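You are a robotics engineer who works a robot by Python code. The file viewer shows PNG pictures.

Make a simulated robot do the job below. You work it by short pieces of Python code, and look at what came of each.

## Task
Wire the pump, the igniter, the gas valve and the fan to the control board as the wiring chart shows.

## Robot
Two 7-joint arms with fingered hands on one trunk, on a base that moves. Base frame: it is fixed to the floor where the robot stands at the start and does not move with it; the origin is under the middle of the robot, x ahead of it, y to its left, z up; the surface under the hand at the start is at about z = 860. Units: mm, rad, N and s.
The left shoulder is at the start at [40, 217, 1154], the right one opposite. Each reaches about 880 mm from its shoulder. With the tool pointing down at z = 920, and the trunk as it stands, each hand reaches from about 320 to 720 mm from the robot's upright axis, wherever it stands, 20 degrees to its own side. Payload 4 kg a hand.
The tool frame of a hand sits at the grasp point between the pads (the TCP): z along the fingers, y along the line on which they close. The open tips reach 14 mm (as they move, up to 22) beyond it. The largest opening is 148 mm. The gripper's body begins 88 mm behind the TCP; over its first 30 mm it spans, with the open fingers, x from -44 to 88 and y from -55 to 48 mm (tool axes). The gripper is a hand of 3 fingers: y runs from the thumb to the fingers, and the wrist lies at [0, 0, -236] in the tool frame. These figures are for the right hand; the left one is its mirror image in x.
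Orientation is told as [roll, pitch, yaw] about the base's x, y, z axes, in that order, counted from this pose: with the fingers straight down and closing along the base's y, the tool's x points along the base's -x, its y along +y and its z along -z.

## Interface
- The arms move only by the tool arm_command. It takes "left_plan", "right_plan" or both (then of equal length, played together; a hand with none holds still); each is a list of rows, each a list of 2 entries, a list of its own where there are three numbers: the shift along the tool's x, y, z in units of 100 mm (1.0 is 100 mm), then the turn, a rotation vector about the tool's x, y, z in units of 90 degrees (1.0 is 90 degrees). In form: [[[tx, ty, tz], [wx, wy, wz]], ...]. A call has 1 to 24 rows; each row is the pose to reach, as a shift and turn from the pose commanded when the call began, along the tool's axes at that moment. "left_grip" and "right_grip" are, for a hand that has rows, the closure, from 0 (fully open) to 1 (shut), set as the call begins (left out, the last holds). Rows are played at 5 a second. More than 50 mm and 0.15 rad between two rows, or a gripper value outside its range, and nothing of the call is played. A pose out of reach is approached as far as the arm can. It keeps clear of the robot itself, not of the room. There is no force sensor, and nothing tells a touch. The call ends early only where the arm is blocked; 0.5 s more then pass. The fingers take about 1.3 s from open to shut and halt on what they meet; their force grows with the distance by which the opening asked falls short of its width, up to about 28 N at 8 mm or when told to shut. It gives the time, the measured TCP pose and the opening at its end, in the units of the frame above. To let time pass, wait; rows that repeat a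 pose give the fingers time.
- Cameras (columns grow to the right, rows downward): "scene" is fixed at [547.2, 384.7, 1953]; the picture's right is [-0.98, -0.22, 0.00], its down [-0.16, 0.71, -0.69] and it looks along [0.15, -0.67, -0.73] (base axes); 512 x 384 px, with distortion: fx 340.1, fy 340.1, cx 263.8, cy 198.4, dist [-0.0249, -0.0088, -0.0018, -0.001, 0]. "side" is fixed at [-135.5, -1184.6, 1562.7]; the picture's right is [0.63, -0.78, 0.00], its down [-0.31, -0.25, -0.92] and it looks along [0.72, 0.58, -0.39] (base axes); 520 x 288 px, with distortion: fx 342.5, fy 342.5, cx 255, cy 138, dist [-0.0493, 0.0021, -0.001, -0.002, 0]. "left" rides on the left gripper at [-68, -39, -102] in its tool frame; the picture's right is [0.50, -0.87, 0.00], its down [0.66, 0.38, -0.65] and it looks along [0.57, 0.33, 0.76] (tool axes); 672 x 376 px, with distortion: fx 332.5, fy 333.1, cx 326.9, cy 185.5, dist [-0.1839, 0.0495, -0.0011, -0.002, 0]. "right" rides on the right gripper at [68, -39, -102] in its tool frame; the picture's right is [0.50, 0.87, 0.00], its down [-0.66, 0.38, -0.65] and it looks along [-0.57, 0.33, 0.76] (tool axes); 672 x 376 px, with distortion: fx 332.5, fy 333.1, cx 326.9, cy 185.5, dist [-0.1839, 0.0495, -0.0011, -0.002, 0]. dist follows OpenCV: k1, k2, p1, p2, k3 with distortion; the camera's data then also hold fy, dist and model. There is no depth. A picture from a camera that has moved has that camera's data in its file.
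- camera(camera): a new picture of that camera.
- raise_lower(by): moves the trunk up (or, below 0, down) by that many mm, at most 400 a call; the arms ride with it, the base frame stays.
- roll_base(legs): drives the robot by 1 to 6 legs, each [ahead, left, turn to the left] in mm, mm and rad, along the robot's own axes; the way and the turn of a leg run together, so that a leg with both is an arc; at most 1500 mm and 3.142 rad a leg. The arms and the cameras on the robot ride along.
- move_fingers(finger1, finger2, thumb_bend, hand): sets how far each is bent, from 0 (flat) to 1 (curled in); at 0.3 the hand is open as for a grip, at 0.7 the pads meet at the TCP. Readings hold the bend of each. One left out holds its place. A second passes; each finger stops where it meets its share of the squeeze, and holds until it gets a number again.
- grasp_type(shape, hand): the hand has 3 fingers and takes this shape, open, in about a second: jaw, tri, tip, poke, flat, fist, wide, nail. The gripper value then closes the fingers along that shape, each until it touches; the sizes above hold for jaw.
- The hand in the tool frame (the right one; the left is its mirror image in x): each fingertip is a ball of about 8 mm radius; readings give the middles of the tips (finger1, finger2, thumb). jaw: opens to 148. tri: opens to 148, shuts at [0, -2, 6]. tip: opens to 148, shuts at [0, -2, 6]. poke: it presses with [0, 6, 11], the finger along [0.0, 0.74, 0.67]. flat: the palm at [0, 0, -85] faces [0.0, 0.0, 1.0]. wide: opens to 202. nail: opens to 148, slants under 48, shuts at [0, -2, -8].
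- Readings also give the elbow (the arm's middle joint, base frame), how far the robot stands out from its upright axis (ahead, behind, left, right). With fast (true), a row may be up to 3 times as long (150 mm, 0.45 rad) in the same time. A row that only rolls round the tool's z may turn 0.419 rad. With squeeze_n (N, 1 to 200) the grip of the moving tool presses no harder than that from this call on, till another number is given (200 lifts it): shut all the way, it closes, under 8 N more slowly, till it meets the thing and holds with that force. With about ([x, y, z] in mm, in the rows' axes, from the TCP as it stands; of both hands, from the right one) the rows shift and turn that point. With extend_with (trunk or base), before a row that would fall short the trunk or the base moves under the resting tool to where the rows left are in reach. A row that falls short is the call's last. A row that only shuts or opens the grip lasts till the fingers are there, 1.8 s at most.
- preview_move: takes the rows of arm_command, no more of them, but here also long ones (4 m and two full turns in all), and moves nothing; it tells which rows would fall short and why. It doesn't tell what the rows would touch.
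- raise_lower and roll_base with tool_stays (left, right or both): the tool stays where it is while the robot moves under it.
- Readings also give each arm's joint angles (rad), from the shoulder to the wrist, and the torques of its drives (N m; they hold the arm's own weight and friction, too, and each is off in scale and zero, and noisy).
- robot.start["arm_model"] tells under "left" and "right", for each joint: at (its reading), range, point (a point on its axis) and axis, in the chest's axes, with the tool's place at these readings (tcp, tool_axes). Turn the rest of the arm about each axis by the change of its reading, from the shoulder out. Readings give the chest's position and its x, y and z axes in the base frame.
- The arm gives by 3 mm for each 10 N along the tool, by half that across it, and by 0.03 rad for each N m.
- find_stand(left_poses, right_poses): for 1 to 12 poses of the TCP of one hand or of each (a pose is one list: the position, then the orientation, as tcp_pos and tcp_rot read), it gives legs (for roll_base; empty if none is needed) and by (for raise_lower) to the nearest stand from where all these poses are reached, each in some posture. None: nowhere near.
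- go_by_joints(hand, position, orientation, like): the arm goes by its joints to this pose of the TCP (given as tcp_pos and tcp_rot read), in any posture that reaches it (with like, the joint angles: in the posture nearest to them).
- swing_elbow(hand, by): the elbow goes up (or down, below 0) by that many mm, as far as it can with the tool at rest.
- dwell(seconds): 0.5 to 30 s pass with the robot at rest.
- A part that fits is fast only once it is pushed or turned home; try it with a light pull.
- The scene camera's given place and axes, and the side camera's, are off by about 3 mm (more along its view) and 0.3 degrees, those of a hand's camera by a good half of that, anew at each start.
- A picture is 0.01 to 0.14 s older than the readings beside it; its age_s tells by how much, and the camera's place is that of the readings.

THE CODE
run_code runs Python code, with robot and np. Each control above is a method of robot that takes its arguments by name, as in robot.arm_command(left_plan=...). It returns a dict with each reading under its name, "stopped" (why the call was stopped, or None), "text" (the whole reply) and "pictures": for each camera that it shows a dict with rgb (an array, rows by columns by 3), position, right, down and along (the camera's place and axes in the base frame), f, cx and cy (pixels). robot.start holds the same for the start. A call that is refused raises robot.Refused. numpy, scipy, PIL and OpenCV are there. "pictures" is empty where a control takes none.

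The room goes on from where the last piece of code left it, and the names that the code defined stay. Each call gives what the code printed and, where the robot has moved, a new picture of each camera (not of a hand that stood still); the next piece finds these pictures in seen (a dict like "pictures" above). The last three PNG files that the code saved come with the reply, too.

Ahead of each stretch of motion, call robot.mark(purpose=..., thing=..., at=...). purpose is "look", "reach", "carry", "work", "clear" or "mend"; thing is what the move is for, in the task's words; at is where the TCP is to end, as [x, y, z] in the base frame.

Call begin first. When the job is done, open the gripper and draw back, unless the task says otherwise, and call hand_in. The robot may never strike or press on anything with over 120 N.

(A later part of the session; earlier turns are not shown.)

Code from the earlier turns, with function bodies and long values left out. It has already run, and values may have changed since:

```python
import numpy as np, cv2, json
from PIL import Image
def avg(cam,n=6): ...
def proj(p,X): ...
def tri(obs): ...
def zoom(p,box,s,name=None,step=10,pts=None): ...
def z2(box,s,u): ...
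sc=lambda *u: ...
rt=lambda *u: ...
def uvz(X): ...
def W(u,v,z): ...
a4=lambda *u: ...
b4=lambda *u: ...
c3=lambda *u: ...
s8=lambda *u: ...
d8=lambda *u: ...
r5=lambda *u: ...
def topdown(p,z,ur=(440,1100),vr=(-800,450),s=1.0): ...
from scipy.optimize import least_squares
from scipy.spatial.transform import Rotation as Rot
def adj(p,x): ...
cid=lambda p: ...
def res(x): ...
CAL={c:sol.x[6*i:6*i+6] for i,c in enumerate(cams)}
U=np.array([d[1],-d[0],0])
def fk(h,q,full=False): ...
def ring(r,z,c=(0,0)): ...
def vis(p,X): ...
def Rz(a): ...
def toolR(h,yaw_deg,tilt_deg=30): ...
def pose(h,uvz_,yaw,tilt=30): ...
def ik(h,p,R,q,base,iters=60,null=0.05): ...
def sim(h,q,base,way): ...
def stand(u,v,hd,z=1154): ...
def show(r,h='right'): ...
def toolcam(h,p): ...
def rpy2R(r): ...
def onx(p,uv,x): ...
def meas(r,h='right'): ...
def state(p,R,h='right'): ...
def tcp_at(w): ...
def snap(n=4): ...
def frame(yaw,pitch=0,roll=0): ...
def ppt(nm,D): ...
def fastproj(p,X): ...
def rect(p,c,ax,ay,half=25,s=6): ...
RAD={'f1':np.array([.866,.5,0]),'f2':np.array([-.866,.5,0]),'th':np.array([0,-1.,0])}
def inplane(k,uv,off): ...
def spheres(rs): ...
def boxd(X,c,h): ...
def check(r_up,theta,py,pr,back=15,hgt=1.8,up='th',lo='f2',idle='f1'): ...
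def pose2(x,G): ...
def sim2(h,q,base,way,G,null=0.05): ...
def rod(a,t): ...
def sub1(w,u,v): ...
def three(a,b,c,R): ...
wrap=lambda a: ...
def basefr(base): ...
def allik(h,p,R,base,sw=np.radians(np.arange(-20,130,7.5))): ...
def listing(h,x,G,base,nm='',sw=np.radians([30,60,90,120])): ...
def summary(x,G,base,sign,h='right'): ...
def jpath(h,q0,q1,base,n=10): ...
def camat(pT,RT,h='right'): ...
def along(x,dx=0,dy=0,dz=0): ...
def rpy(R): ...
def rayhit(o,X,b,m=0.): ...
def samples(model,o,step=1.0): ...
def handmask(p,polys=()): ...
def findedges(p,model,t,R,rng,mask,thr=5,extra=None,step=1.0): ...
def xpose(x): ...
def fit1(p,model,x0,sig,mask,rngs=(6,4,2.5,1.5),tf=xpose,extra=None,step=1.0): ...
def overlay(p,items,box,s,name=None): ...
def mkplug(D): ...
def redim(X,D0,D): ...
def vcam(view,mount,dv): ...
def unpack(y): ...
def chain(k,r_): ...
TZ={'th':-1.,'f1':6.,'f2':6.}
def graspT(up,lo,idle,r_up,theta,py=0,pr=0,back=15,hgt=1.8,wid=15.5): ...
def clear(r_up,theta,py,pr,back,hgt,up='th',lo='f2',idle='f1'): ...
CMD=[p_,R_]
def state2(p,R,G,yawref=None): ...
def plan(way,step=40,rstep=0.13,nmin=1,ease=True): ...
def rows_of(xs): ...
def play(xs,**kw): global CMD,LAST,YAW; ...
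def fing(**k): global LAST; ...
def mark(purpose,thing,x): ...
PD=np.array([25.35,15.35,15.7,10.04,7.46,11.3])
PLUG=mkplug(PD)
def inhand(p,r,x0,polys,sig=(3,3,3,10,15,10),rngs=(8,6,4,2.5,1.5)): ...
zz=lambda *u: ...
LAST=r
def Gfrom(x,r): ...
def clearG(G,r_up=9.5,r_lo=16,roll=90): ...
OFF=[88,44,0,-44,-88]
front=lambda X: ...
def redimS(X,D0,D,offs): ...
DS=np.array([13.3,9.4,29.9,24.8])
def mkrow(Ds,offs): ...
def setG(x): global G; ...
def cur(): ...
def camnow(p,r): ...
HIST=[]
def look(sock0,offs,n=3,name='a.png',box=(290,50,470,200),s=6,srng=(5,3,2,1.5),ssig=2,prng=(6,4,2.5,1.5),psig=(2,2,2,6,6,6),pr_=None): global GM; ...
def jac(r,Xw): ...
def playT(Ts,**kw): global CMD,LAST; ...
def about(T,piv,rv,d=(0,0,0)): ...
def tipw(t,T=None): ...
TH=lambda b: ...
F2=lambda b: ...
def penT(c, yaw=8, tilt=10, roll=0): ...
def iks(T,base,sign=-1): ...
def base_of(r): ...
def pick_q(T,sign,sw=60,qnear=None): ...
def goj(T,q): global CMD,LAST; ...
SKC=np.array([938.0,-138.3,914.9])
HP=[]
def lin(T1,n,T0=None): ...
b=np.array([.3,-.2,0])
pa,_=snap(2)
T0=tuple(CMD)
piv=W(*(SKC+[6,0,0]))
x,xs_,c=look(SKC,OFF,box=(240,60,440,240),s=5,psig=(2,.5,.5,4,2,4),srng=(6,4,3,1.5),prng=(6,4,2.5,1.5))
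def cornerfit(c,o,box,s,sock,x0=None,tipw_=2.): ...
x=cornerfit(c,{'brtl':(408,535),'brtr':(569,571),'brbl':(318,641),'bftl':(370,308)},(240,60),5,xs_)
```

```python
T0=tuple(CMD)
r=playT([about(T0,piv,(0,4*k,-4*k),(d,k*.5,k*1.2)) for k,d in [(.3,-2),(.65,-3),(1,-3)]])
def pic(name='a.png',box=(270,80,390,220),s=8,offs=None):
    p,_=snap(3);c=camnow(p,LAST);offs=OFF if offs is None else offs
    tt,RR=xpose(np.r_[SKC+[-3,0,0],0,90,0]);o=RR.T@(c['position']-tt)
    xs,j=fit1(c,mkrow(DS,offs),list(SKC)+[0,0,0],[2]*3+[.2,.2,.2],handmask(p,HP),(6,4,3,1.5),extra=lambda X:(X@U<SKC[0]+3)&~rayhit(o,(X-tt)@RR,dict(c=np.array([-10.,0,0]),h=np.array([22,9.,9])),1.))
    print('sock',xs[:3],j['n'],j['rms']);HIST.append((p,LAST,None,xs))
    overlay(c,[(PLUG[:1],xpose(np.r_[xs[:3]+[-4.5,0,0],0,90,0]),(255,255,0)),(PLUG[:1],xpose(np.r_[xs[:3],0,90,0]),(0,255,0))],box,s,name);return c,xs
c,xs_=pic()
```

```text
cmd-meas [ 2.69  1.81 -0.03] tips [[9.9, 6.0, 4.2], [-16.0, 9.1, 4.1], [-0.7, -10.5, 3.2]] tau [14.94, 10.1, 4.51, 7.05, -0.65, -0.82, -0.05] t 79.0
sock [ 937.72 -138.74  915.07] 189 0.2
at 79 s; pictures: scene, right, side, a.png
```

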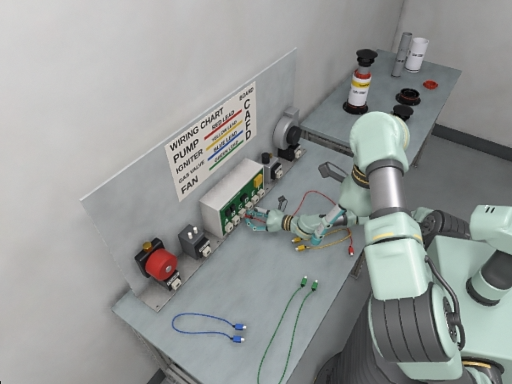

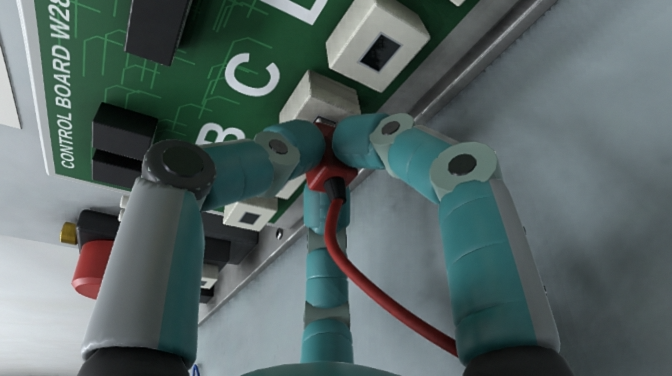

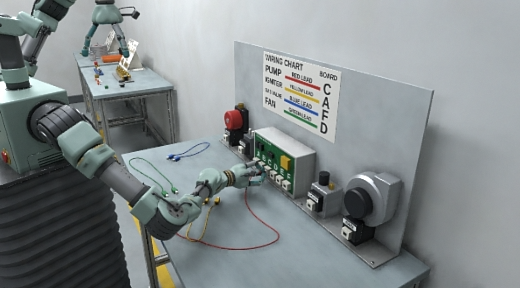

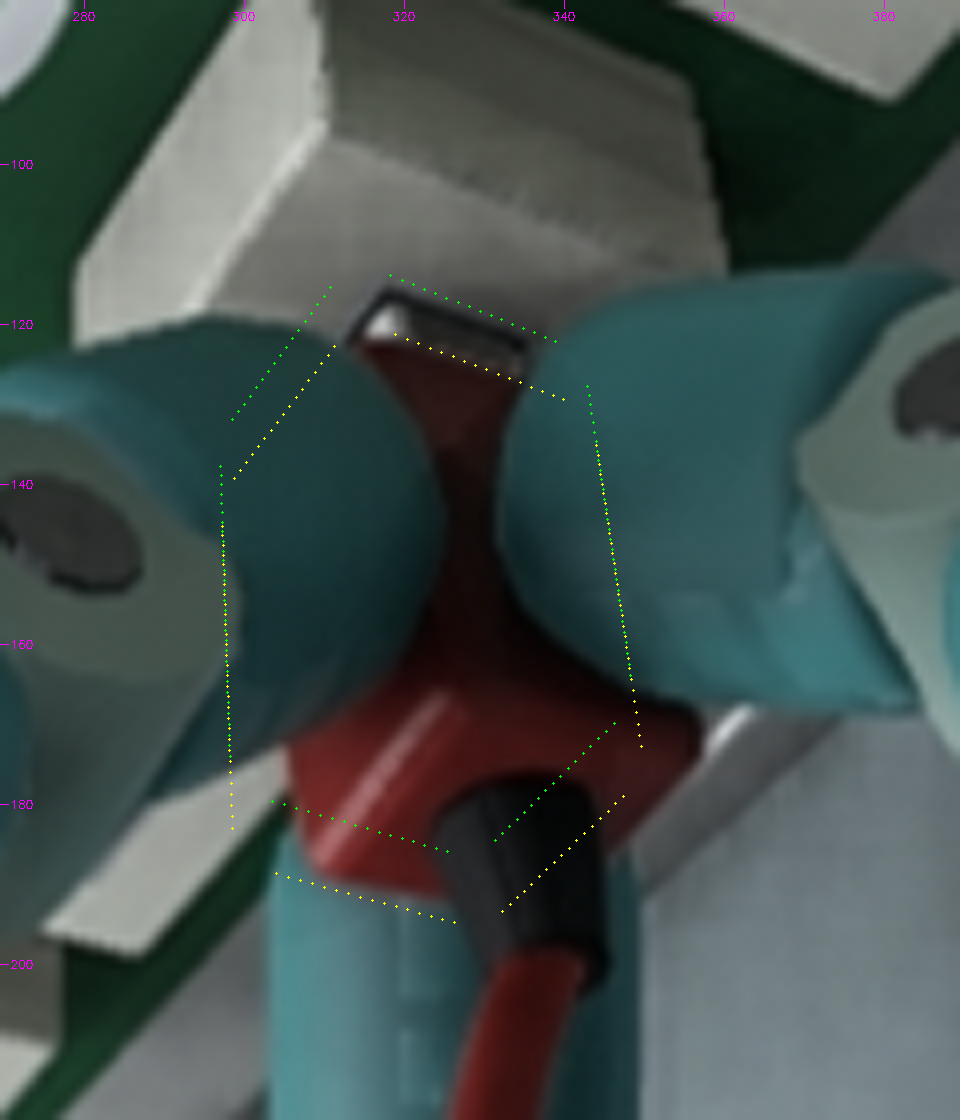

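```python
T0=tuple(CMD)
r=playT([about(T0,piv,(0,2*k,-6*k),(d,k*.5,0)) for k,d in [(.3,-2),(.65,-3.5),(1,-3.5)]])
c,xs_=pic()
```

```text
cmd-meas [-1.35  2.38  0.18] tips [[9.9, 6.0, 4.2], [-15.5, 8.7, 4.7], [-0.7, -10.5, 3.2]] tau [13.51, 7.45, 4.03, 7.46, -0.65, -0.8, -0.05] t 80.3
sock [ 938.91 -138.61  914.81] 226 0.19
at 80 s; pictures: scene, right, side, a.png
```

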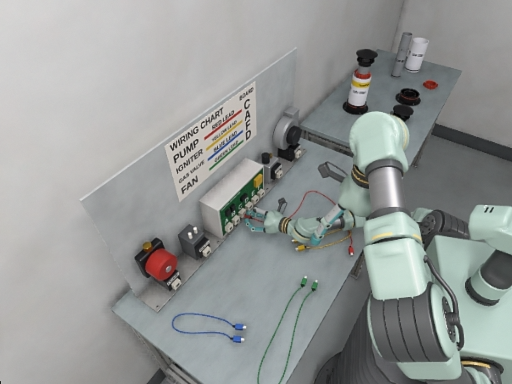

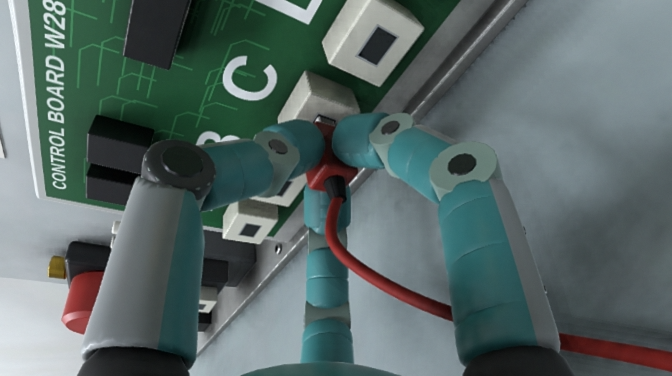

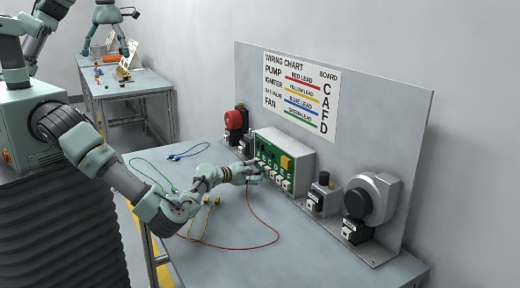

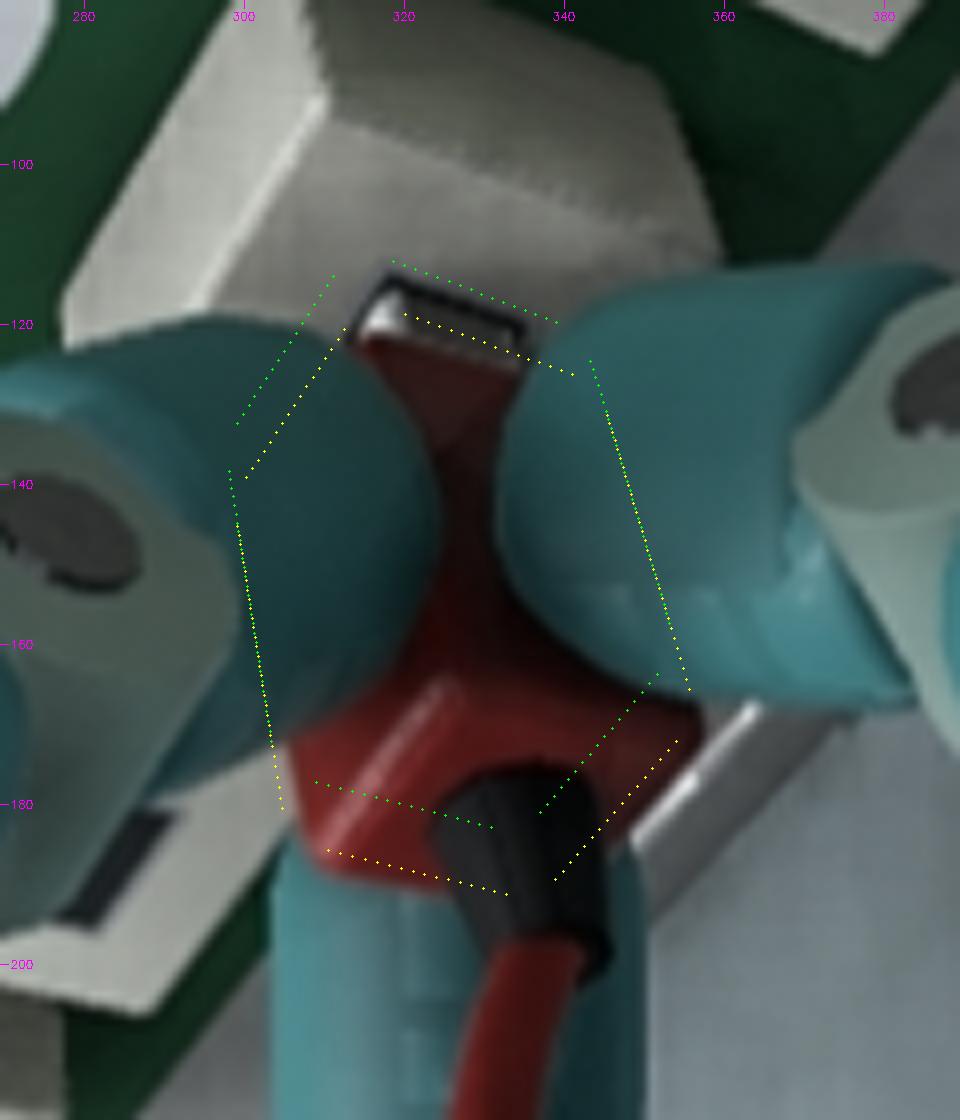

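```python
T0=tuple(CMD)
r=playT([about(T0,piv,(0,0,0),(d,v,0)) for d,v in [(3,-.8),(6,-1),(9,-1),(12,-1),(13,-1)]])
c,xs_=pic()
```

```text
cmd-meas [ 3.73  1.61 -2.02] tips [[10.2, 2.3, 3.8], [-15.3, 6.4, 2.7], [-0.1, -6.3, 1.1]] tau [14.2, 7.87, 3.89, 3.48, -0.16, -0.62, -0.01] t 81.9
sock [ 938.16 -138.7   914.28] 231 0.21
at 82 s; pictures: scene, right, side, a.png
```

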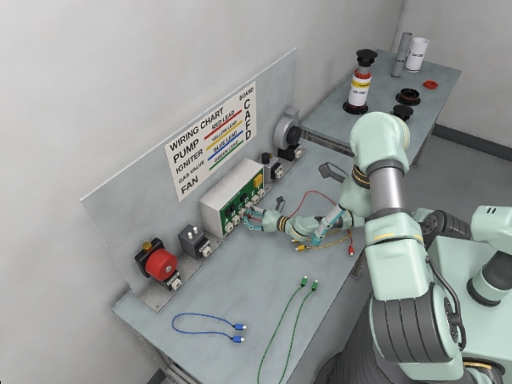

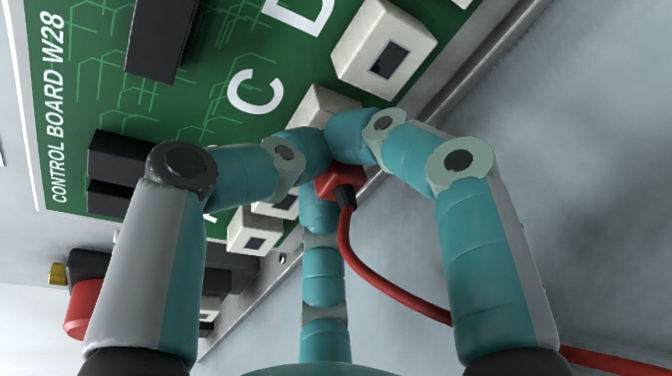

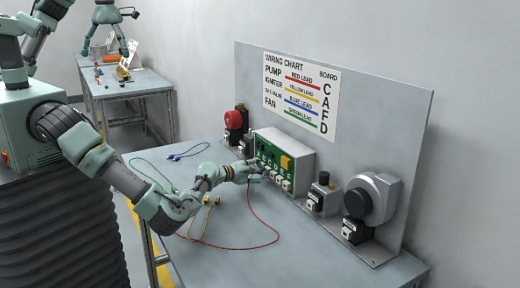

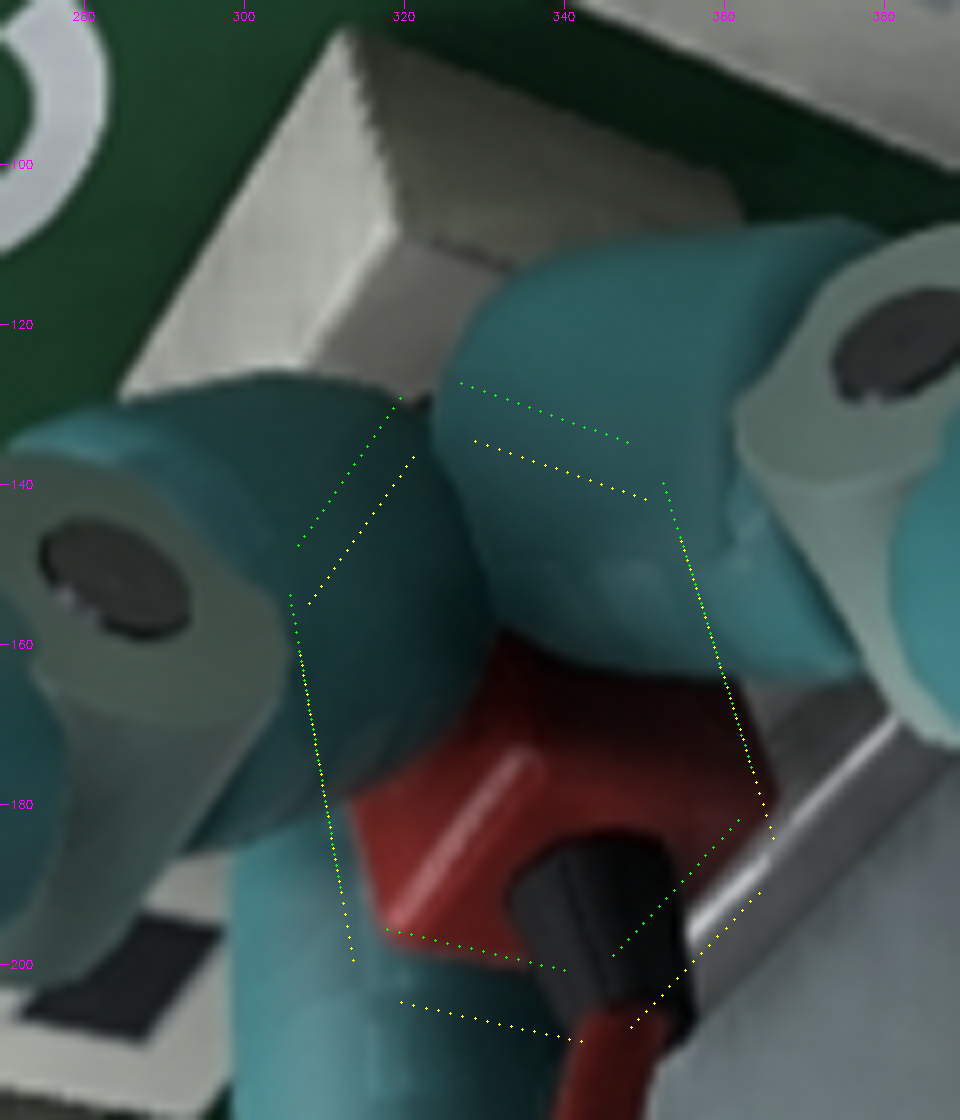

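```python
robot.mark(purpose='work',thing='red lead, light pull on the plug in socket C',at=(CMD[0]-7*U).tolist())
T0=tuple(CMD)
r=playT([about(T0,piv,(0,0,0),(d,v,z)) for d,v,z in [(-3,-.5,.7),(-6.5,-1,1.2)]])
c,xs_=pic()
```

```text
cmd-meas [-2.37  0.67 -1.22] tips [[10.2, 2.3, 3.8], [-15.5, 7.0, 4.3], [-0.1, -6.3, 1.1]] tau [10.81, 8.77, 3.53, 6.97, -0.33, -0.44, 0.03] t 82.9
sock [ 938.44 -138.68  914.32] 226 0.19
at 83 s; pictures: scene, side, a.png
```

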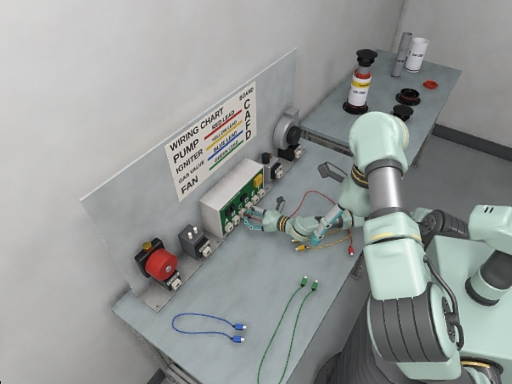

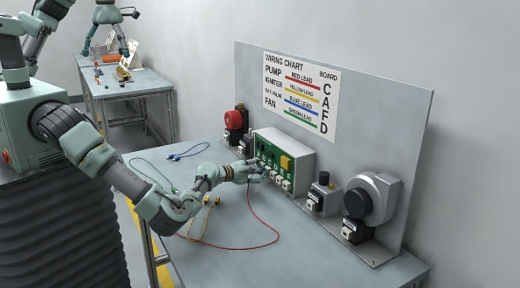

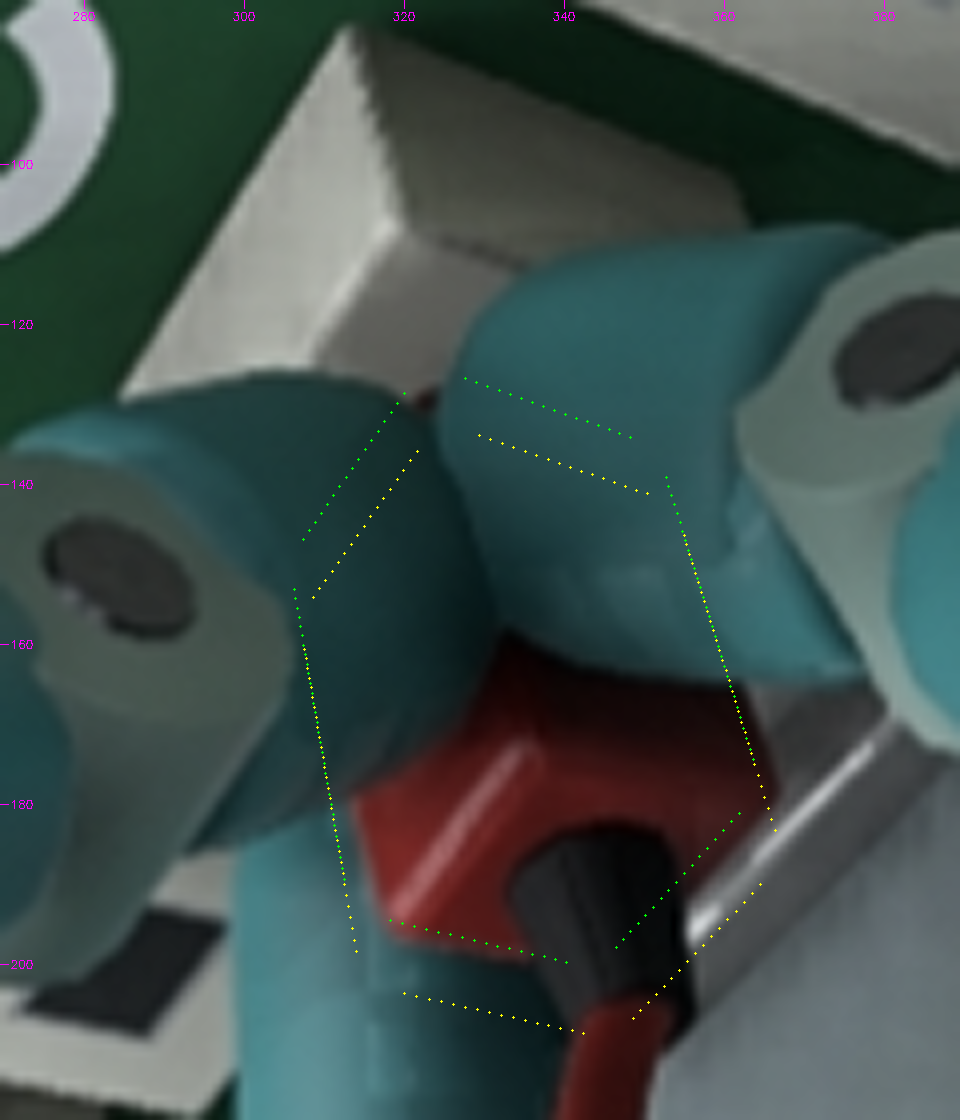

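```python
robot.mark(purpose='clear',thing='red lead, plug in socket C',at=(CMD[0]+W(-45,0,45)).tolist())
T0=tuple(CMD)
r=playT([about(T0,piv,(0,0,0),d) for d in [(2,0,0),(2,0,0),(0,0,3),(-8,0,14),(-25,0,32),(-45,0,45)]],right_grip=0.72)
GM=Gfrom(np.r_[SKC,0,90,0],LAST)
x,xs_,c=look(SKC,OFF,box=(290,40,450,200),s=6,psig=(2,1,1,3,2,3),srng=(8,5,3,1.5),prng=(5,4,2.5,1.5))
s1=adj(avg('scene',4),CAL['scene']);s2=adj(avg('side',4),CAL['side'])
Image.fromarray(np.vstack([topdown(s1,866,(460,980),(-650,400),1.2),topdown(s2,866,(460,980),(-650,400),1.2)])).save('b.png')
```

```text
cmd-meas [1.01 0.24 0.48] tips [[24.8, 14.0, 5.5], [-25.0, 14.1, 4.9], [0.1, -29.5, 6.8]] tau [10.97, 11.74, 5.11, 5.57, -1.02, -0.3, -0.02] t 84.6
plug [ 938.3  -138.8   914.6    -0.5    88.96    1.96] 55 0.23 f2,th in plug [-65.57  37.41 -22.5 ] [-50.35  78.2    2.77] 
sock [ 938.47 -138.94  915.04   -0.1 ] 247 0.2 
 tip-sock [ 9.87  0.05 -0.09] face-sock [-0.16  0.14 -0.43]
at 85 s; pictures: scene, right, side, a.png, b.png
```

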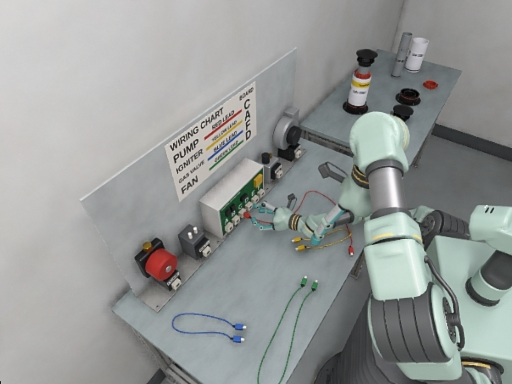

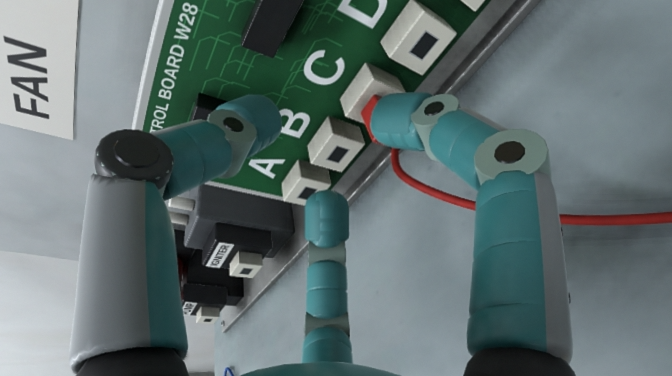

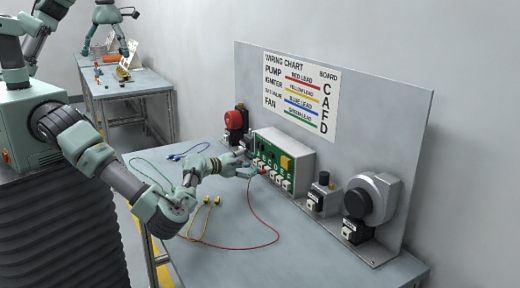

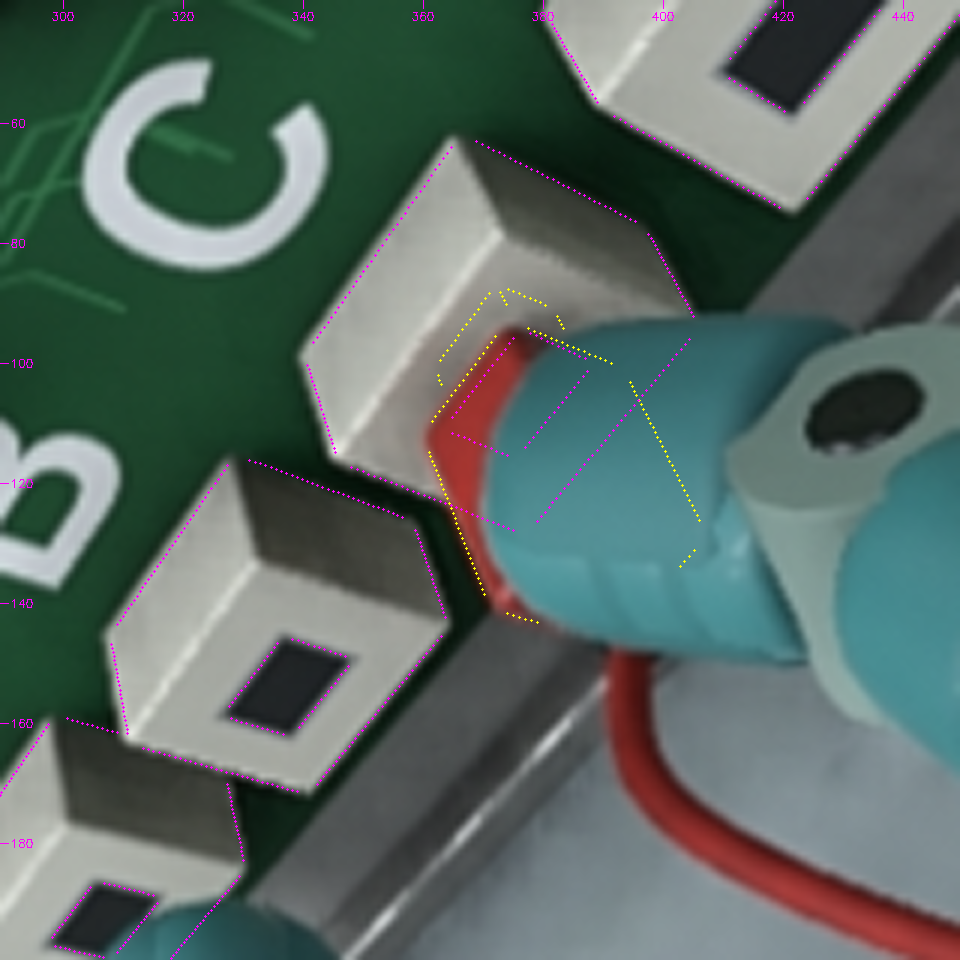

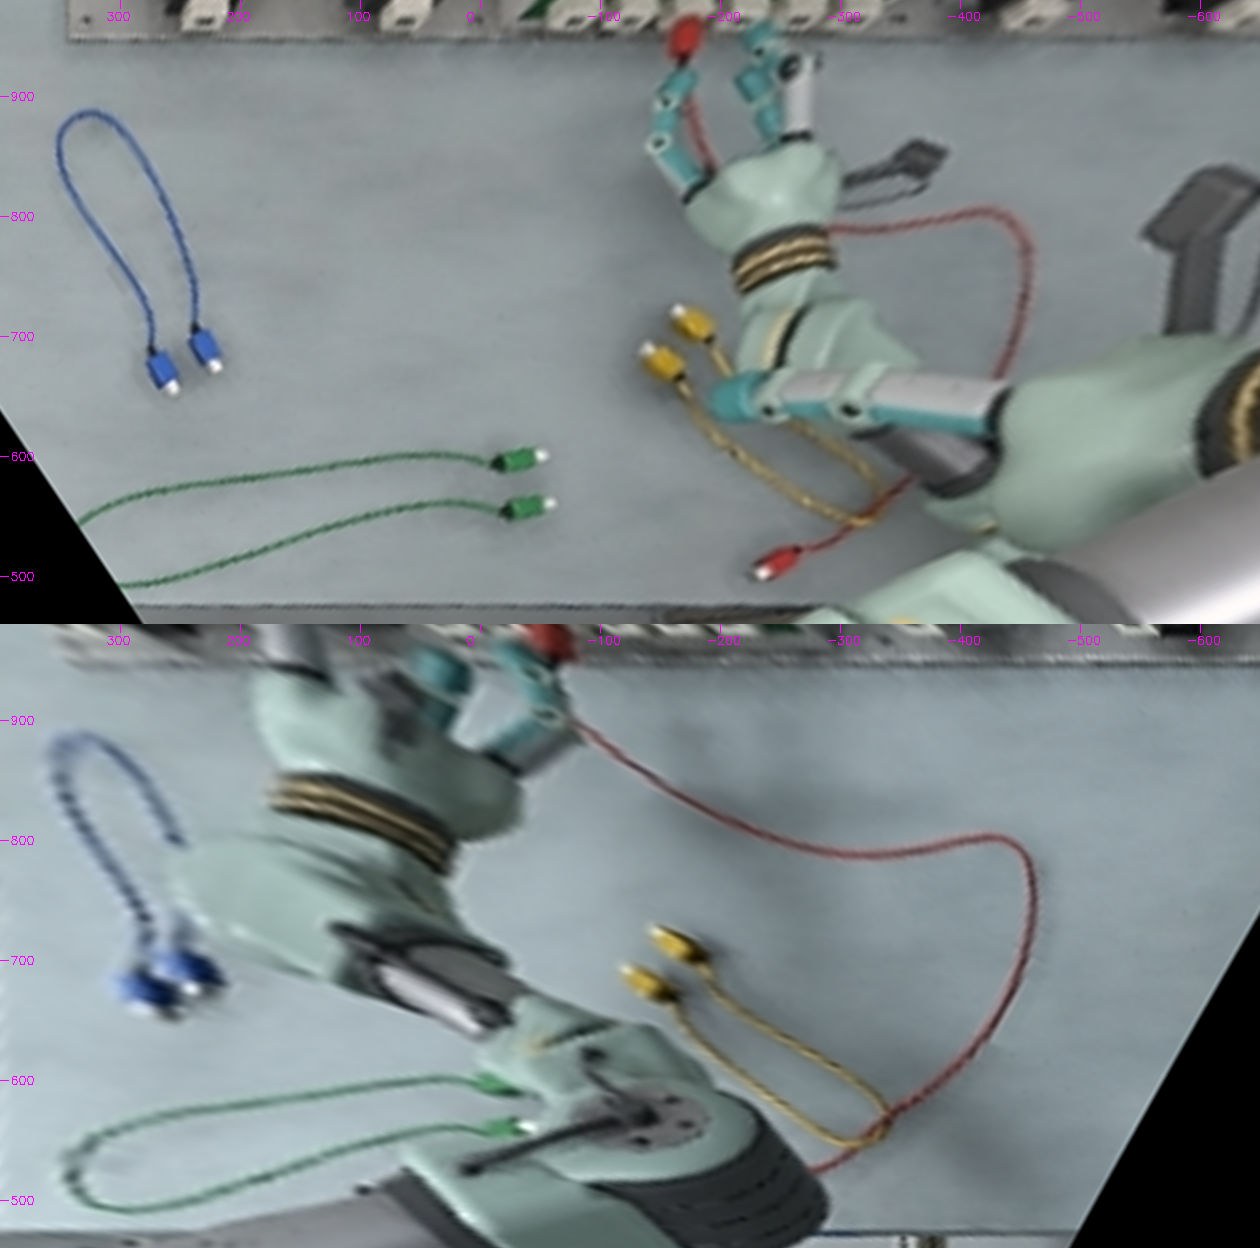

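```python
import inspect
names='W uvz frame xpose along pose2 state2 cur Gfrom setG graspT clear clearG plan play rows_of playT about lin penT goj pick_q base_of stand allik summary iks jpath fk jac fing mark show meas rpy tipw snap avg camnow adj topdown zoom overlay proj tri onz z2 fit1 handmask inhand look pic cornerfit mkrow'.split()
sc=avg('scene');sd=avg('side');rc=avg('right',2)
scA=adj(sc,CAL['scene']);sdA=adj(sd,CAL['side'])
Image.fromarray(cv2.resize(sc['rgb'],None,fx=2.5,fy=2.5,interpolation=cv2.INTER_CUBIC)).save('a.png')
Image.fromarray(topdown(scA,865,(440,1060),(-800,420),1.1)).save('b.png')
Image.fromarray(cv2.resize(sd['rgb'],None,fx=2.5,fy=2.5,interpolation=cv2.INTER_CUBIC)).save('c.png')
```

```text
at 85 s; pictures: a.png, b.png, c.png
```

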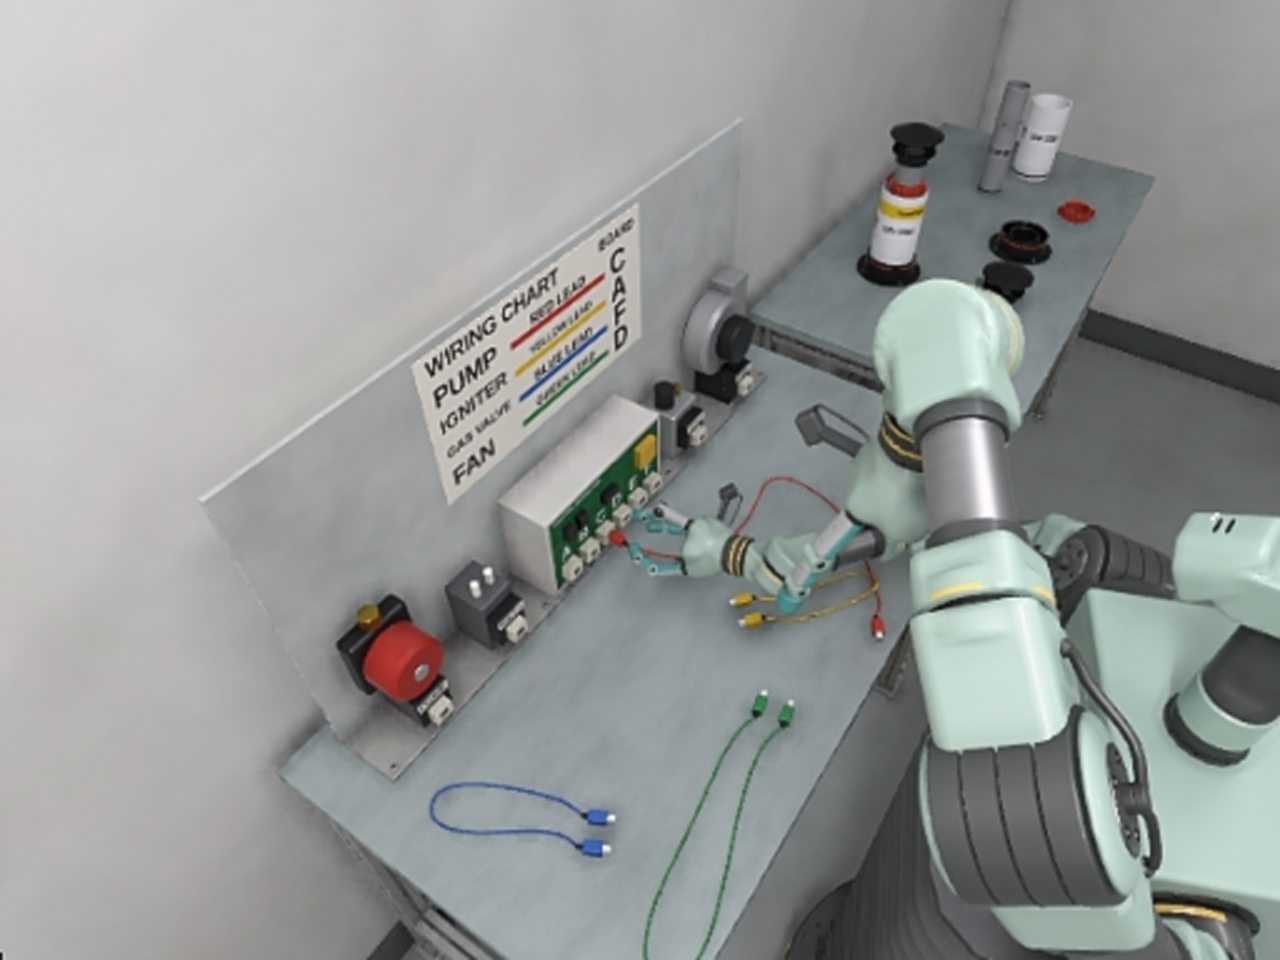

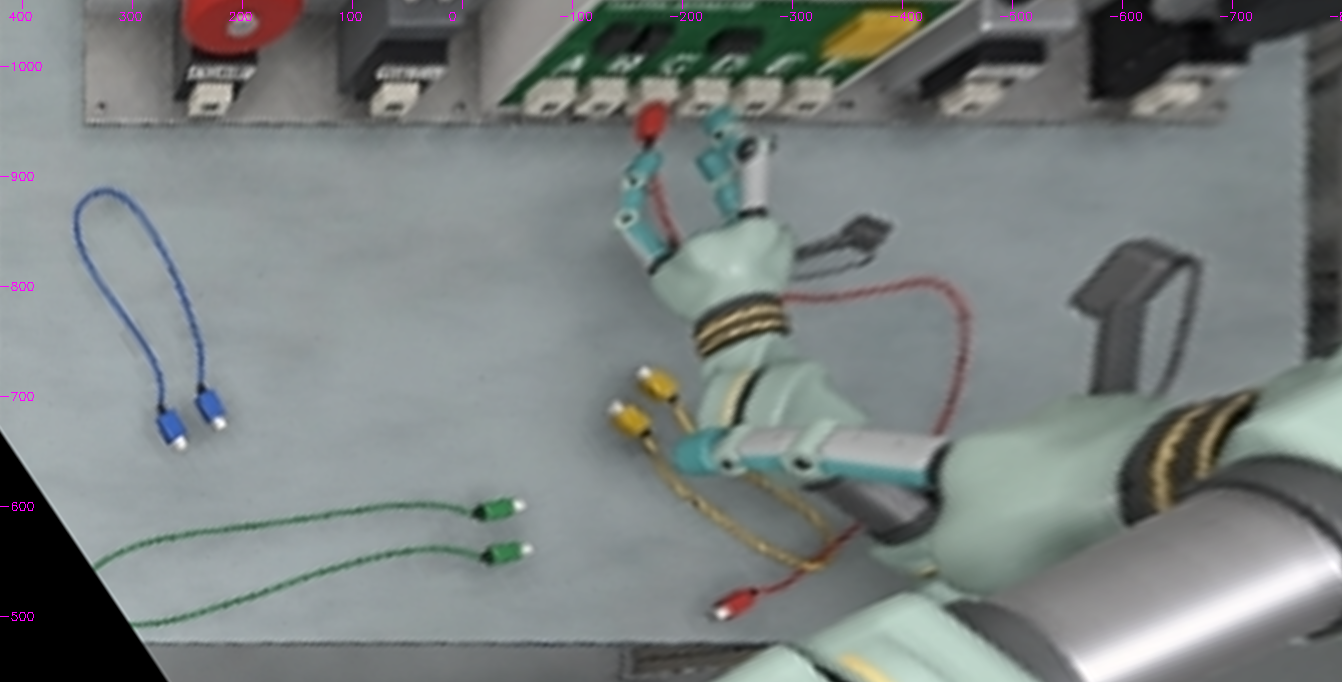

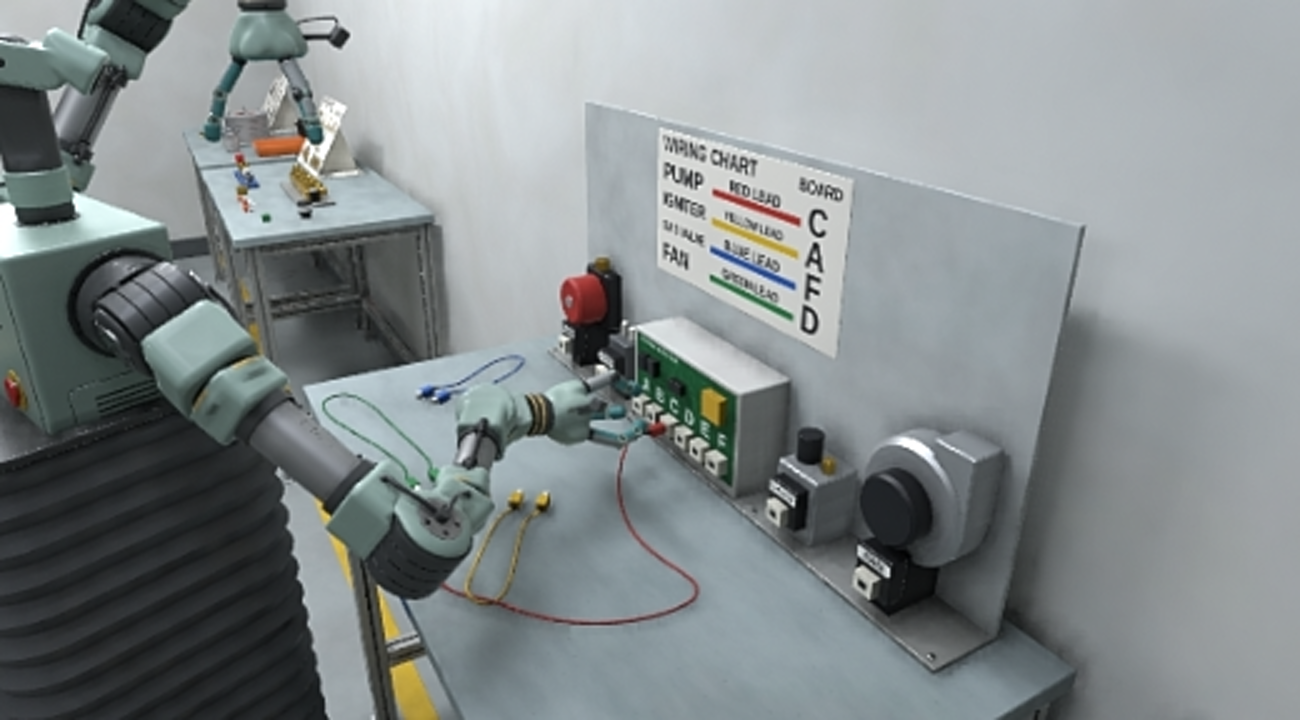

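```python
np.set_printoptions(precision=2,suppress=True,linewidth=200)
print(RAD,TZ)
for th in (30,35,40,45,50):
    print(th,clear(6.5,th,-2,-1,17,3))
m0=np.zeros(sc['rgb'].shape[:2],np.uint8)
x,i=fit1(scA,PLUG,[507,-238,867.9,117,0,0],[5,5,.1,8,.1,.1],m0,(3,2,1.5,1),step=1.5);print(x,i['n'],i['rms'])
c_=proj(scA,W(*x[:3]))[0].astype(int)
overlay(scA,[(PLUG,xpose(x),(255,255,0))],(c_[0]-20,c_[1]-25,c_[0]+20,c_[1]+15),16,'a.png');
zoom(scA,(c_[0]-40,c_[1]-45,c_[0]+20,c_[1]+15),14,'b.png');
```

```text
{'f1': array([0.87, 0.5 , 0.  ]), 'f2': array([-0.87,  0.5 ,  0.  ]), 'th': array([ 0., -1.,  0.])} {'th': -1.0, 'f1': 6.0, 'f2': 6.0}
30 {'tab': 0.4, 'twL': -2.4, 'twR': -1.2, 'own': 9.5, 'hup': 11.2, 'hlo': 10.6, 'TAB': 10.2, 'HOUS': 7.0, 'BRD': 12.2, 'P88': 10.1}
35 {'tab': -1.1, 'twL': -2.5, 'twR': -1.6, 'own': 9.0, 'hup': 11.2, 'hlo': 10.6, 'TAB': 10.1, 'HOUS': 8.8, 'BRD': 16.2, 'P88': 16.9}
40 {'tab': -2.5, 'twL': -2.8, 'twR': -2.0, 'own': 7.1, 'hup': 11.2, 'hlo': 10.6, 'TAB': 10.1, 'HOUS': 8.8, 'BRD': 20.4, 'P88': 17.9}
45 {'tab': -3.9, 'twL': -3.2, 'twR': -2.2, 'own': 5.0, 'hup': 11.2, 'hlo': 10.6, 'TAB': 10.0, 'HOUS': 8.8, 'BRD': 24.6, 'P88': 19.1}
50 {'tab': -5.2, 'twL': -3.5, 'twR': -2.3, 'own': 3.0, 'hup': 11.2, 'hlo': 10.6, 'TAB': 10.0, 'HOUS': 8.8, 'BRD': 26.5, 'P88': 20.6}
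[ 505.69 -235.    867.9   119.8    -0.     -0.  ] 90 0.28
at 85 s; pictures: a.png, b.png
```

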